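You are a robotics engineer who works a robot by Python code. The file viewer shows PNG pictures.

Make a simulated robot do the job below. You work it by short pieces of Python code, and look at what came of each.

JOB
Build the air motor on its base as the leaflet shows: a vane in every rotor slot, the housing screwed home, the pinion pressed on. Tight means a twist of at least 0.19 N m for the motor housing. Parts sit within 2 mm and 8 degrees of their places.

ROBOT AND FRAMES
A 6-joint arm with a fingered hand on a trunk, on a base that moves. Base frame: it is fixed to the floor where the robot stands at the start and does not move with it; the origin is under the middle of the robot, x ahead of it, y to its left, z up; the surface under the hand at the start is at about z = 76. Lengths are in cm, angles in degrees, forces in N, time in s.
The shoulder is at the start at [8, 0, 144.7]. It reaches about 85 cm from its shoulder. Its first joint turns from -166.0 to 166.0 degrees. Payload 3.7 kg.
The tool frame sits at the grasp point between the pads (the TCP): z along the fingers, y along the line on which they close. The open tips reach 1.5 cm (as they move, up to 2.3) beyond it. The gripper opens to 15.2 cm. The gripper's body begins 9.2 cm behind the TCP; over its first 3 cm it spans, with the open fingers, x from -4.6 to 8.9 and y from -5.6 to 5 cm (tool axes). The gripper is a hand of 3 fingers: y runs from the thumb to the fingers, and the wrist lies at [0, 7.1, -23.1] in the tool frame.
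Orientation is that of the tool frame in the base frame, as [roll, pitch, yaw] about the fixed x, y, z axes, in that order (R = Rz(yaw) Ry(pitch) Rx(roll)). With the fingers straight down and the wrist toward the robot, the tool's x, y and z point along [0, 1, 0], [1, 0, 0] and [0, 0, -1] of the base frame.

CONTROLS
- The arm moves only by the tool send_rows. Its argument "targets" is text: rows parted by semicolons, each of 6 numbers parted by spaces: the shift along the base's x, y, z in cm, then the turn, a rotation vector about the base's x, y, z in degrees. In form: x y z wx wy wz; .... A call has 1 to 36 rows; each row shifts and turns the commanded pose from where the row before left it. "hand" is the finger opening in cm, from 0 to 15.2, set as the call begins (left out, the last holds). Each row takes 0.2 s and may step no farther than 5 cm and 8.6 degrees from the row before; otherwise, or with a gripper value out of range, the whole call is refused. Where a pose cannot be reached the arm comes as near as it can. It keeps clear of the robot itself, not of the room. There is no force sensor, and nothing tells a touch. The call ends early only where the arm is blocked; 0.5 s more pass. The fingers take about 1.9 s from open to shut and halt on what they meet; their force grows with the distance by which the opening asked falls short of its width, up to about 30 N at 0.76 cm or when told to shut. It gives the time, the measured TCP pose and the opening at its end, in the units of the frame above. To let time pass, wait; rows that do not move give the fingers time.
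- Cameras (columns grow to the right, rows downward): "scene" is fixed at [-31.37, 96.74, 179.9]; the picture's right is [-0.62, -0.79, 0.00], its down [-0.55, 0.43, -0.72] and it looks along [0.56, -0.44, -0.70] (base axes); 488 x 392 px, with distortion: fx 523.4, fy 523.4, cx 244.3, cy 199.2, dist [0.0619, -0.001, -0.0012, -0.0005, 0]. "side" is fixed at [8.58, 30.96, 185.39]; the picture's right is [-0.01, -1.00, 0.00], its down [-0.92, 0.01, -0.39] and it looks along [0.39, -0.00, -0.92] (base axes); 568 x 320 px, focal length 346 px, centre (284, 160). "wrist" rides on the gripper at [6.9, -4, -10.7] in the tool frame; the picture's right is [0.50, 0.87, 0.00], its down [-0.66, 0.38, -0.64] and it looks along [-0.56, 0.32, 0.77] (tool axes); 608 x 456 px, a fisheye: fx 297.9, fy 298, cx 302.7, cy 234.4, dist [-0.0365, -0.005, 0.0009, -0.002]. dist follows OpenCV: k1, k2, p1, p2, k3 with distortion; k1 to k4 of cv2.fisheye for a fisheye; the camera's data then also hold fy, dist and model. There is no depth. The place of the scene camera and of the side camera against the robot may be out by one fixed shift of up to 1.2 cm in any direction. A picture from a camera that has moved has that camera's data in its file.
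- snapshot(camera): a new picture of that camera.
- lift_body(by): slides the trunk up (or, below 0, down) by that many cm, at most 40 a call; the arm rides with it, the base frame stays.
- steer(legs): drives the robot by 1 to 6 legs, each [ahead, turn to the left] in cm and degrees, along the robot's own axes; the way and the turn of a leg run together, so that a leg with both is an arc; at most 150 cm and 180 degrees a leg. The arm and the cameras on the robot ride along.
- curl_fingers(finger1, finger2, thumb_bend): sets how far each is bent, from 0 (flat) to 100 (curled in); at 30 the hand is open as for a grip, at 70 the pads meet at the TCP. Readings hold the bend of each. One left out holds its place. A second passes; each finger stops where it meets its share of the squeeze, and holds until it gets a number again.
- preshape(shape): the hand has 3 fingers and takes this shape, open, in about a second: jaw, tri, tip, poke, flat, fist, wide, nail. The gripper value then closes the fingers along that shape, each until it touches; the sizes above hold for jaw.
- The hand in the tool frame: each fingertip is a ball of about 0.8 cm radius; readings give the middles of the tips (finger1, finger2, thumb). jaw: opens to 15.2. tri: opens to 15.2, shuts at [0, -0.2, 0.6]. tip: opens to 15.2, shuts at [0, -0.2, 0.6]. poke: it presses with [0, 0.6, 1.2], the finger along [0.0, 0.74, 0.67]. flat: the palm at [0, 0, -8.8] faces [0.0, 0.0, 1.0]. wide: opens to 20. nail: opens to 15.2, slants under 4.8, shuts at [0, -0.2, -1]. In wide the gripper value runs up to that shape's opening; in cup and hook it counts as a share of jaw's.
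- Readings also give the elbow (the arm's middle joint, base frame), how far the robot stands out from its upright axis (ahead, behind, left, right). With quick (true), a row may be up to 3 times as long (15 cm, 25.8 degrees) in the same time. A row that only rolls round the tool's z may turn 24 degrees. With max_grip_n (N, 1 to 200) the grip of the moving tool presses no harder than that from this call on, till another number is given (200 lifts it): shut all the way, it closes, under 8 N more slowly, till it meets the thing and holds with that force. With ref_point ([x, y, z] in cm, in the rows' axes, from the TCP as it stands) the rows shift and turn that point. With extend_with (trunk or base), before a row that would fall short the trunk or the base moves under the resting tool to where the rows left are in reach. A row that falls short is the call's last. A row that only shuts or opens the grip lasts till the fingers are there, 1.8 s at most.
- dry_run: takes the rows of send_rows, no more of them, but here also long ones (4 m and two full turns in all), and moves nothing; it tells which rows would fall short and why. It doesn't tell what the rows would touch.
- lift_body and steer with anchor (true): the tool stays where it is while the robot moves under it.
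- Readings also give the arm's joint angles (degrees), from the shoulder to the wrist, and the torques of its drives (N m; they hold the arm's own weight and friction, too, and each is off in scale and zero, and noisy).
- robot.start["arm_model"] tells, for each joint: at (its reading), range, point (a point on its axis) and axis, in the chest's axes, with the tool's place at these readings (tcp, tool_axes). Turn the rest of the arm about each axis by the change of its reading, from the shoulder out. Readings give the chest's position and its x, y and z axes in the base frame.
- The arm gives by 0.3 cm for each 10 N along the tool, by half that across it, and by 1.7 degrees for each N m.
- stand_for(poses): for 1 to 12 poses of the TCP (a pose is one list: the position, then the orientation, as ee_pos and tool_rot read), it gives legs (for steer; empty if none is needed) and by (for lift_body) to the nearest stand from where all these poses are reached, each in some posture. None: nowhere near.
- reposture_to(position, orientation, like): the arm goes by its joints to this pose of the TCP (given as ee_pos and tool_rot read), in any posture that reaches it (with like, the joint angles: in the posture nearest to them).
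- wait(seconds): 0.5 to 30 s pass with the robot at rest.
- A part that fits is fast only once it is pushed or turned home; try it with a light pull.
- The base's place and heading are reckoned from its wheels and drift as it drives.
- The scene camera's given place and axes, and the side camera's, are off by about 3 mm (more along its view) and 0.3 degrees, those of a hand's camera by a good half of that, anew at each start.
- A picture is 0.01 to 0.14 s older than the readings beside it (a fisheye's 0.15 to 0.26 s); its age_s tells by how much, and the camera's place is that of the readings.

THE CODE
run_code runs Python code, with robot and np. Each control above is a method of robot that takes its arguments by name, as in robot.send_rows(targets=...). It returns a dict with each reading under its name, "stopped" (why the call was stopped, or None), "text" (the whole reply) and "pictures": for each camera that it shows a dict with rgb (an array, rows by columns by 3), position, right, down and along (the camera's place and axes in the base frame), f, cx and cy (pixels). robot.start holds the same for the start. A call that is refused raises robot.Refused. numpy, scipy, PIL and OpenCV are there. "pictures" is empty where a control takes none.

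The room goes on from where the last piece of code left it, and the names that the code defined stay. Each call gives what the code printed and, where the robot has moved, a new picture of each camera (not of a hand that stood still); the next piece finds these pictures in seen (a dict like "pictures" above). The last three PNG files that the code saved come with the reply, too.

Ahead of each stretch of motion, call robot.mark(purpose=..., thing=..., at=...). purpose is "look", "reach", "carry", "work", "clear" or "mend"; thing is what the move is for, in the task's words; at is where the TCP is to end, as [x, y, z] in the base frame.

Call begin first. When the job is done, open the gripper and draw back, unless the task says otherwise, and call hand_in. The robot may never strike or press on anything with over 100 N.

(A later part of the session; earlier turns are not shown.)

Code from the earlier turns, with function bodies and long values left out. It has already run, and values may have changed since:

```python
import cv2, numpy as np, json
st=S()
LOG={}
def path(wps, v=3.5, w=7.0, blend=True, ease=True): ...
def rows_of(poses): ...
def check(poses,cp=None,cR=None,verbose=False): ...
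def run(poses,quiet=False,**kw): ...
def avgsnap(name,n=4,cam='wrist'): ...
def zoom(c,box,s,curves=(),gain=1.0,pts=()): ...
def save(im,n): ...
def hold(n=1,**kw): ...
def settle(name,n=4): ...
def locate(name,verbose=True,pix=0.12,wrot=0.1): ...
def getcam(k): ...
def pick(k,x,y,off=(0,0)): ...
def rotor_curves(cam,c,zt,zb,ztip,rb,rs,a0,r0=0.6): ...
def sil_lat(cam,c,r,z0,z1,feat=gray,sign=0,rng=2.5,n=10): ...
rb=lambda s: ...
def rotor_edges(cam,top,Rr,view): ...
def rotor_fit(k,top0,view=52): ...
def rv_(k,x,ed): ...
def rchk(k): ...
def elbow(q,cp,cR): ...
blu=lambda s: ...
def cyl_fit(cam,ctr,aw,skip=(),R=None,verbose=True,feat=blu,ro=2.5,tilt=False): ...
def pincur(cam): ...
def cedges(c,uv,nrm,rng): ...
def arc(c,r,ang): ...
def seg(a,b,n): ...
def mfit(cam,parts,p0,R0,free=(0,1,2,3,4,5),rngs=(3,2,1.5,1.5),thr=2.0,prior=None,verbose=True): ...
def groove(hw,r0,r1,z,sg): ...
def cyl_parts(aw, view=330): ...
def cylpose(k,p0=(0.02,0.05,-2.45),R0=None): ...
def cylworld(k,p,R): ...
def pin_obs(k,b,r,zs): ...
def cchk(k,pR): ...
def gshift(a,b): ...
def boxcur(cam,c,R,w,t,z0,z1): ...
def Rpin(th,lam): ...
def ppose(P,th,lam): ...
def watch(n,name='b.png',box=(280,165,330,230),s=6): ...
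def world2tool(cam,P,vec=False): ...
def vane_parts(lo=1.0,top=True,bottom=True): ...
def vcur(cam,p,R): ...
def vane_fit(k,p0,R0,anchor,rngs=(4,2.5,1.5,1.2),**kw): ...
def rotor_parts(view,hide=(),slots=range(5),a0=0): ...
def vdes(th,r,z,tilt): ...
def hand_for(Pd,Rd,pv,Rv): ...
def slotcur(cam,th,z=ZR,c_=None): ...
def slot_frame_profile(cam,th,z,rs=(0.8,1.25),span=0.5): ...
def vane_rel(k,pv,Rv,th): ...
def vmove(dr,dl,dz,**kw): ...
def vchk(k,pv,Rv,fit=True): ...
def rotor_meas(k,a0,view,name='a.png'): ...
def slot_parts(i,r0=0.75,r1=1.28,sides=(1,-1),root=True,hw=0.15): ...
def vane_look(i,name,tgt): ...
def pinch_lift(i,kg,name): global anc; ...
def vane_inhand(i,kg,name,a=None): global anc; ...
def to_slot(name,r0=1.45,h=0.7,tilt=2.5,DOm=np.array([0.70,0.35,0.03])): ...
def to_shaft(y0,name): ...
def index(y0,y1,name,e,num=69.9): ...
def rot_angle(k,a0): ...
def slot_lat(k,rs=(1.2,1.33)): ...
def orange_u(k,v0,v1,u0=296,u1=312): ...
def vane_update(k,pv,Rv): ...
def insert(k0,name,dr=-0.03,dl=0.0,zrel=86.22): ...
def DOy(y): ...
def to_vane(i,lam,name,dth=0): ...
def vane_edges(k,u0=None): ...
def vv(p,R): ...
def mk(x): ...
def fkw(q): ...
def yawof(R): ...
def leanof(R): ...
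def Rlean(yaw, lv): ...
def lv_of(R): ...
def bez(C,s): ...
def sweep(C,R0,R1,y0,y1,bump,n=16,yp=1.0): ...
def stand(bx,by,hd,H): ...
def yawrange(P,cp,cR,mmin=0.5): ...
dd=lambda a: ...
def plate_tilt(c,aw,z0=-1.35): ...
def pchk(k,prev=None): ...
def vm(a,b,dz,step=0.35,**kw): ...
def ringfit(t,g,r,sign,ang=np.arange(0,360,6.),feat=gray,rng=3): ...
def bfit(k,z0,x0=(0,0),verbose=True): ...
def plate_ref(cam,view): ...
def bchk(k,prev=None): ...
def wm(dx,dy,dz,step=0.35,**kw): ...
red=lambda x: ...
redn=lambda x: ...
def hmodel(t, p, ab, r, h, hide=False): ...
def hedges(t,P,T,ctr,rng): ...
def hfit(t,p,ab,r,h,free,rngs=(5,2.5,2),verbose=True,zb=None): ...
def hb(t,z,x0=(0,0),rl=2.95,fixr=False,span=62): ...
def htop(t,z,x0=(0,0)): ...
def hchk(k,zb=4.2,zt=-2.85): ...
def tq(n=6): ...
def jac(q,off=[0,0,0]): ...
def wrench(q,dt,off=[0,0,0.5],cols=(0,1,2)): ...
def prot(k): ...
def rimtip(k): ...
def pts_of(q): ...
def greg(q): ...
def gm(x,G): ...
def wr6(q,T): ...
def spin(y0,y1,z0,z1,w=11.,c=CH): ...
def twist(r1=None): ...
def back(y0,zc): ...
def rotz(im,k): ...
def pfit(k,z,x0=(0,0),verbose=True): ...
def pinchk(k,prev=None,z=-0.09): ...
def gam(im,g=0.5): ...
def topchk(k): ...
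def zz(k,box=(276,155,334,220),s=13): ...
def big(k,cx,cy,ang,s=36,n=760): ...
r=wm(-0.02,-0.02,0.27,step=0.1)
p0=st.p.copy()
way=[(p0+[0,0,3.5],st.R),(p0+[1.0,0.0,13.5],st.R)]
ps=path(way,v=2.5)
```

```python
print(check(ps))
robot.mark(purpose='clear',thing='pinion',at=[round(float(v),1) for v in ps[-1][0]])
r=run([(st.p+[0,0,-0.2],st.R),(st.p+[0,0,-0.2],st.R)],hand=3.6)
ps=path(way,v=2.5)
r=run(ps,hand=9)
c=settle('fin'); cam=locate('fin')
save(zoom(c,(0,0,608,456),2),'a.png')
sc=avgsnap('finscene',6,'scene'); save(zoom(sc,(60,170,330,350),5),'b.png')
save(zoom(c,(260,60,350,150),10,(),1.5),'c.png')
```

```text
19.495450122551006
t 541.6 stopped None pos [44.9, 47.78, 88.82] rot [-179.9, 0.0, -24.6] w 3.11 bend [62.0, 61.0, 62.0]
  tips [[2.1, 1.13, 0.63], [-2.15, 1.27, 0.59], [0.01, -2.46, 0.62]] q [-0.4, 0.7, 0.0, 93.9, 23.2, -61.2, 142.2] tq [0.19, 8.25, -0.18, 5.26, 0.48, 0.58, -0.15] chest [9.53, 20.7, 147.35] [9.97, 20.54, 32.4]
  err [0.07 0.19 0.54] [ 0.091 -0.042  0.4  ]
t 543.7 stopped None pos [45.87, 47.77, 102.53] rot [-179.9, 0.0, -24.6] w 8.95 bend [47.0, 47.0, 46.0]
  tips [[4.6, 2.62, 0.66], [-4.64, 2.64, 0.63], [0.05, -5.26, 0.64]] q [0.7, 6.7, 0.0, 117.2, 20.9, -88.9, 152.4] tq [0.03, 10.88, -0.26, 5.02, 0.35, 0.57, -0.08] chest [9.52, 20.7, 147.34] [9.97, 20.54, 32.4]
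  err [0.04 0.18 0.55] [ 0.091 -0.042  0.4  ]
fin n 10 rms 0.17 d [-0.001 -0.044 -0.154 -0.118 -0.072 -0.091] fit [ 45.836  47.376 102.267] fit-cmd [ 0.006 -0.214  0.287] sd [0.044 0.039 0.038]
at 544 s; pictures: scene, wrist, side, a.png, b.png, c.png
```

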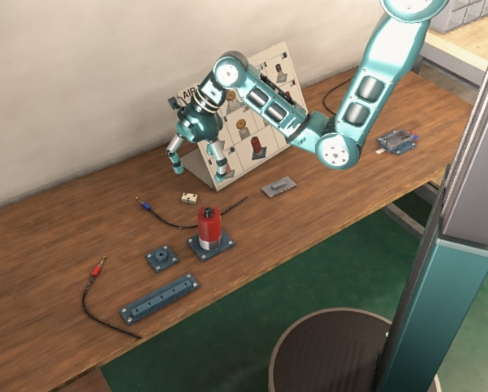

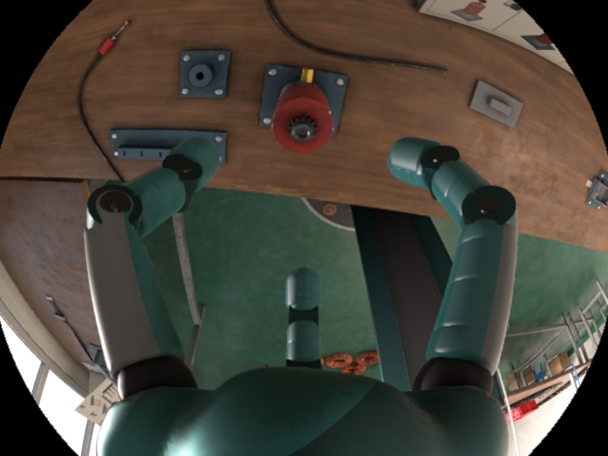

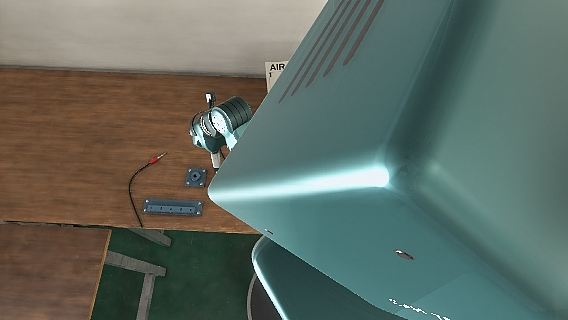

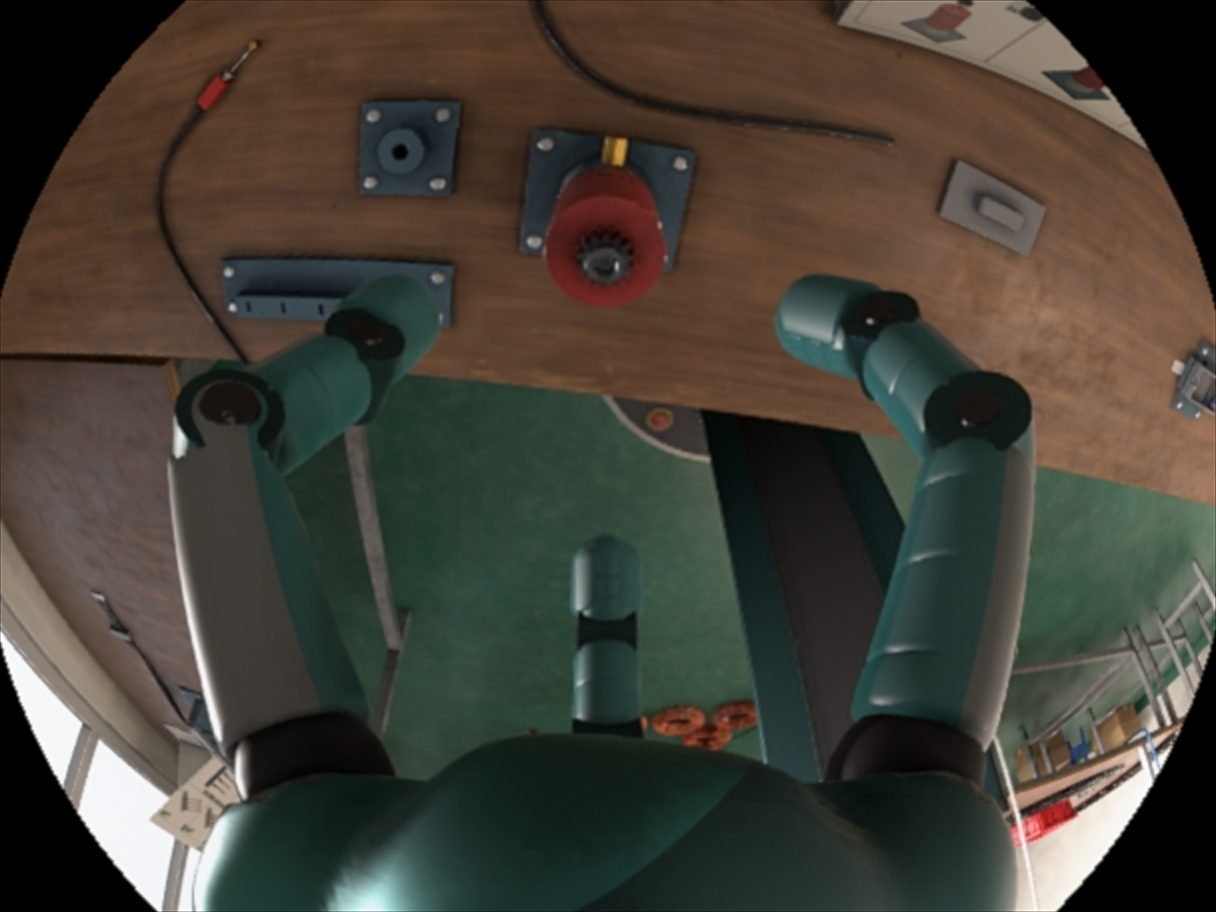

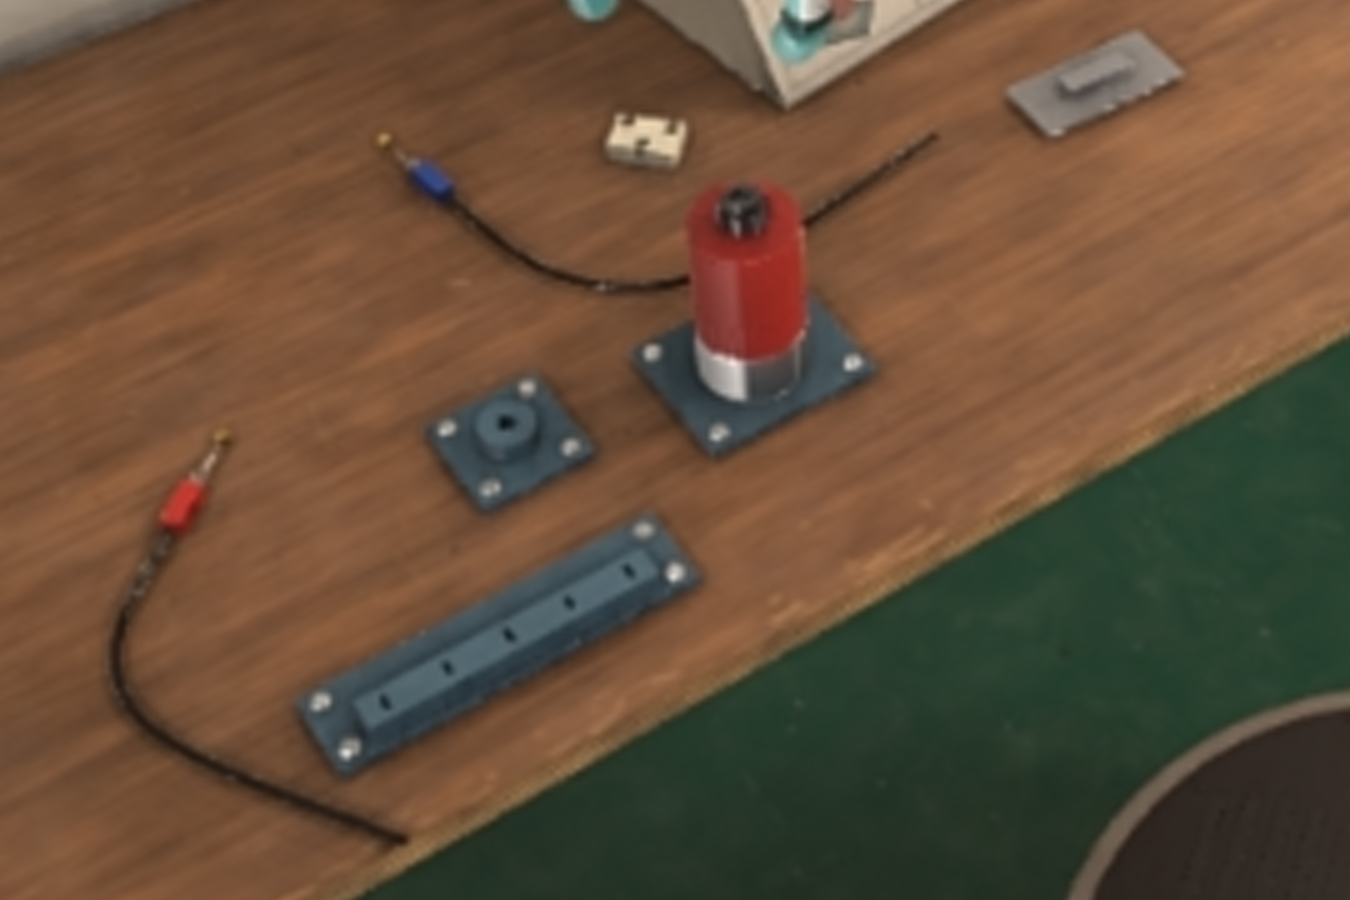

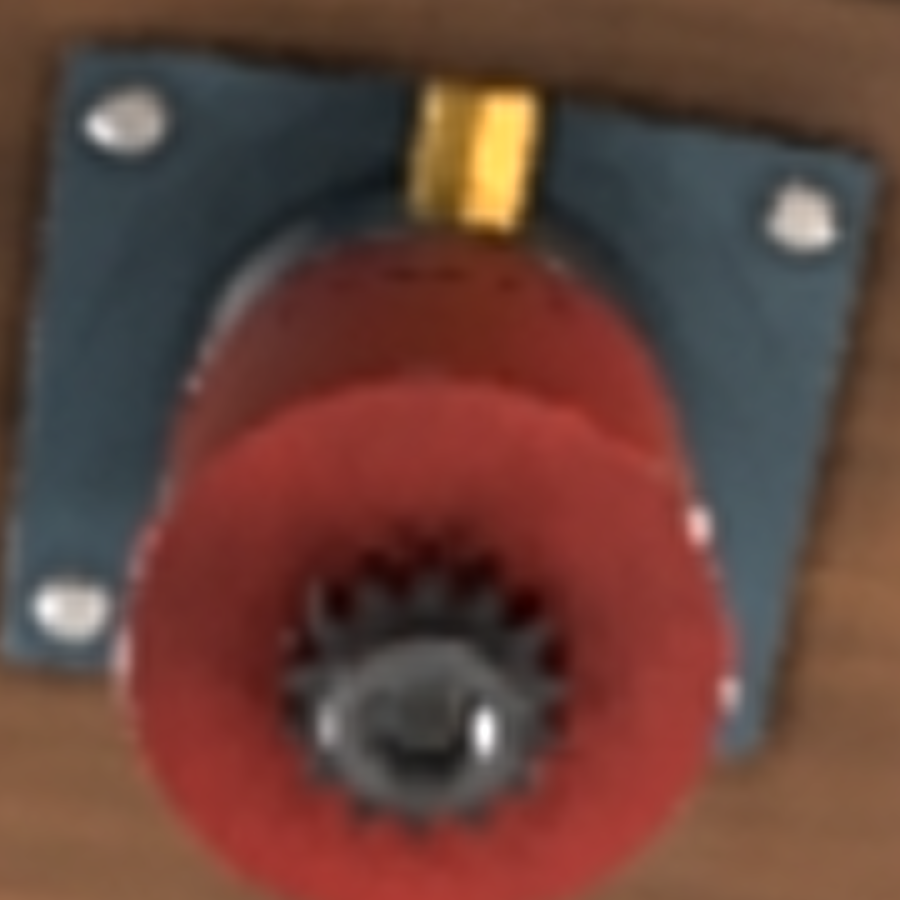

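```python
s0=dict(robot.start['pictures']['scene']); s0.pop('f32',None)
a=zoom(s0,(50,30,470,360),2.2); b=zoom(sc,(50,30,470,360),2.2)
save(np.hstack([a,b]),'a.png')
g0=cv2.cvtColor(a,cv2.COLOR_RGB2GRAY); g1=cv2.cvtColor(b,cv2.COLOR_RGB2GRAY)
save(np.dstack([g0,g1,g1]),'b.png')
```

```text
at 544 s; pictures: a.png, b.png
```

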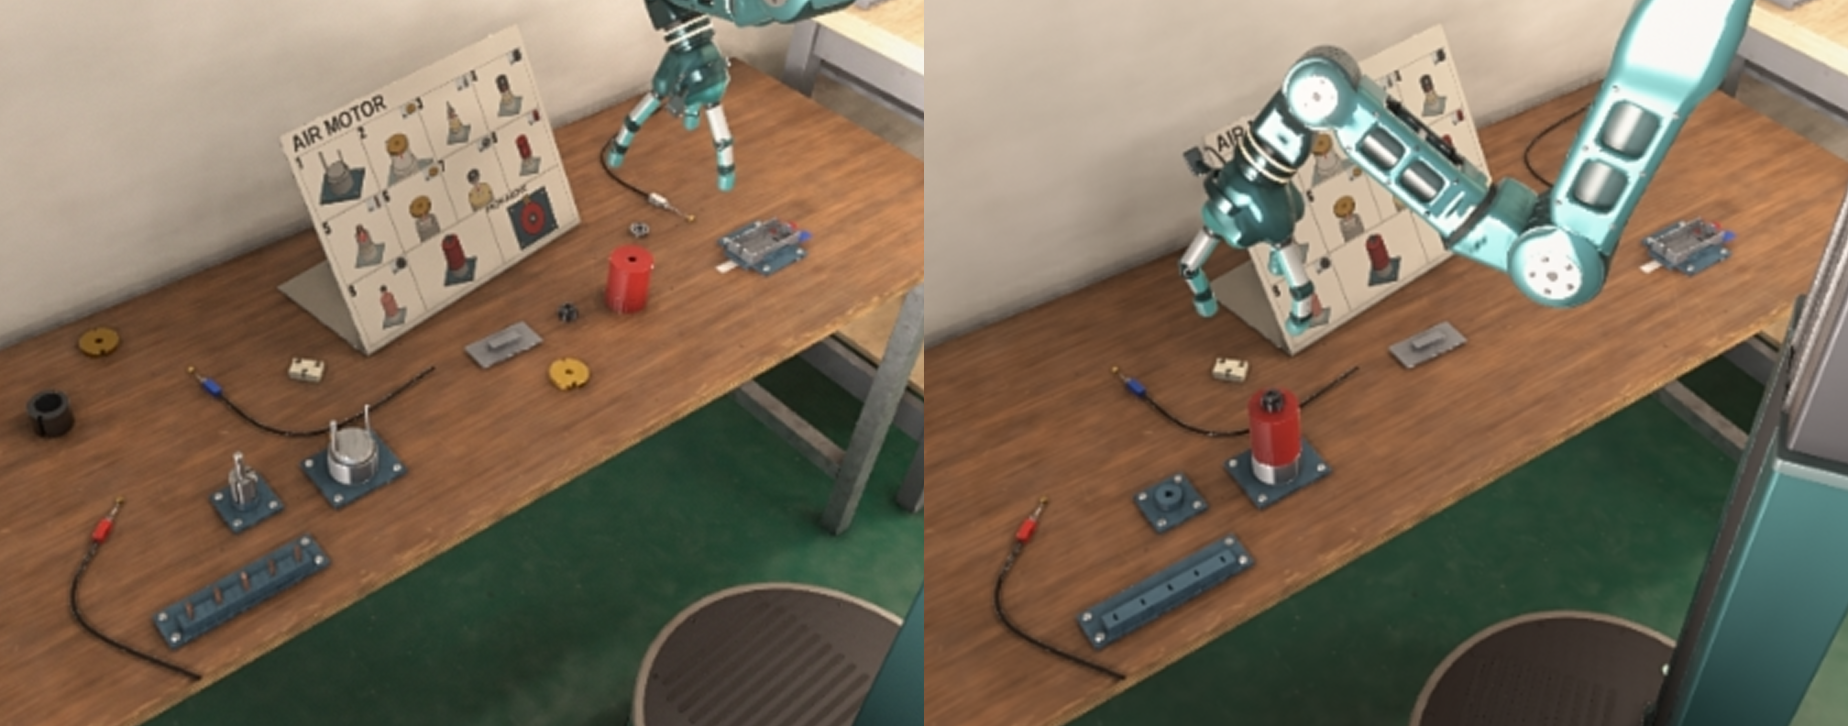

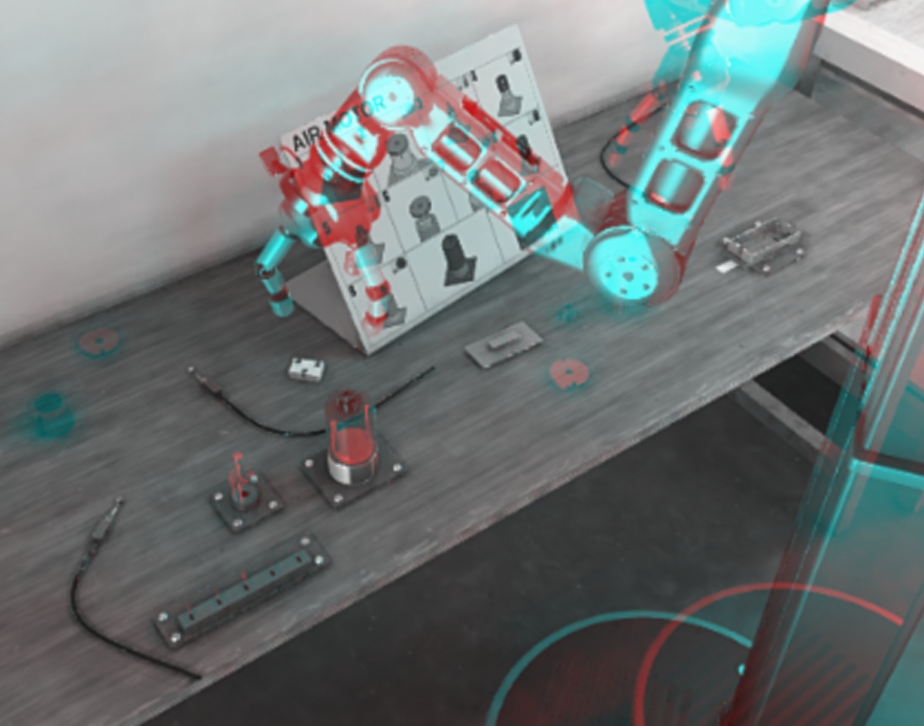

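Request:
hand_in()

```text
Handed in.
```

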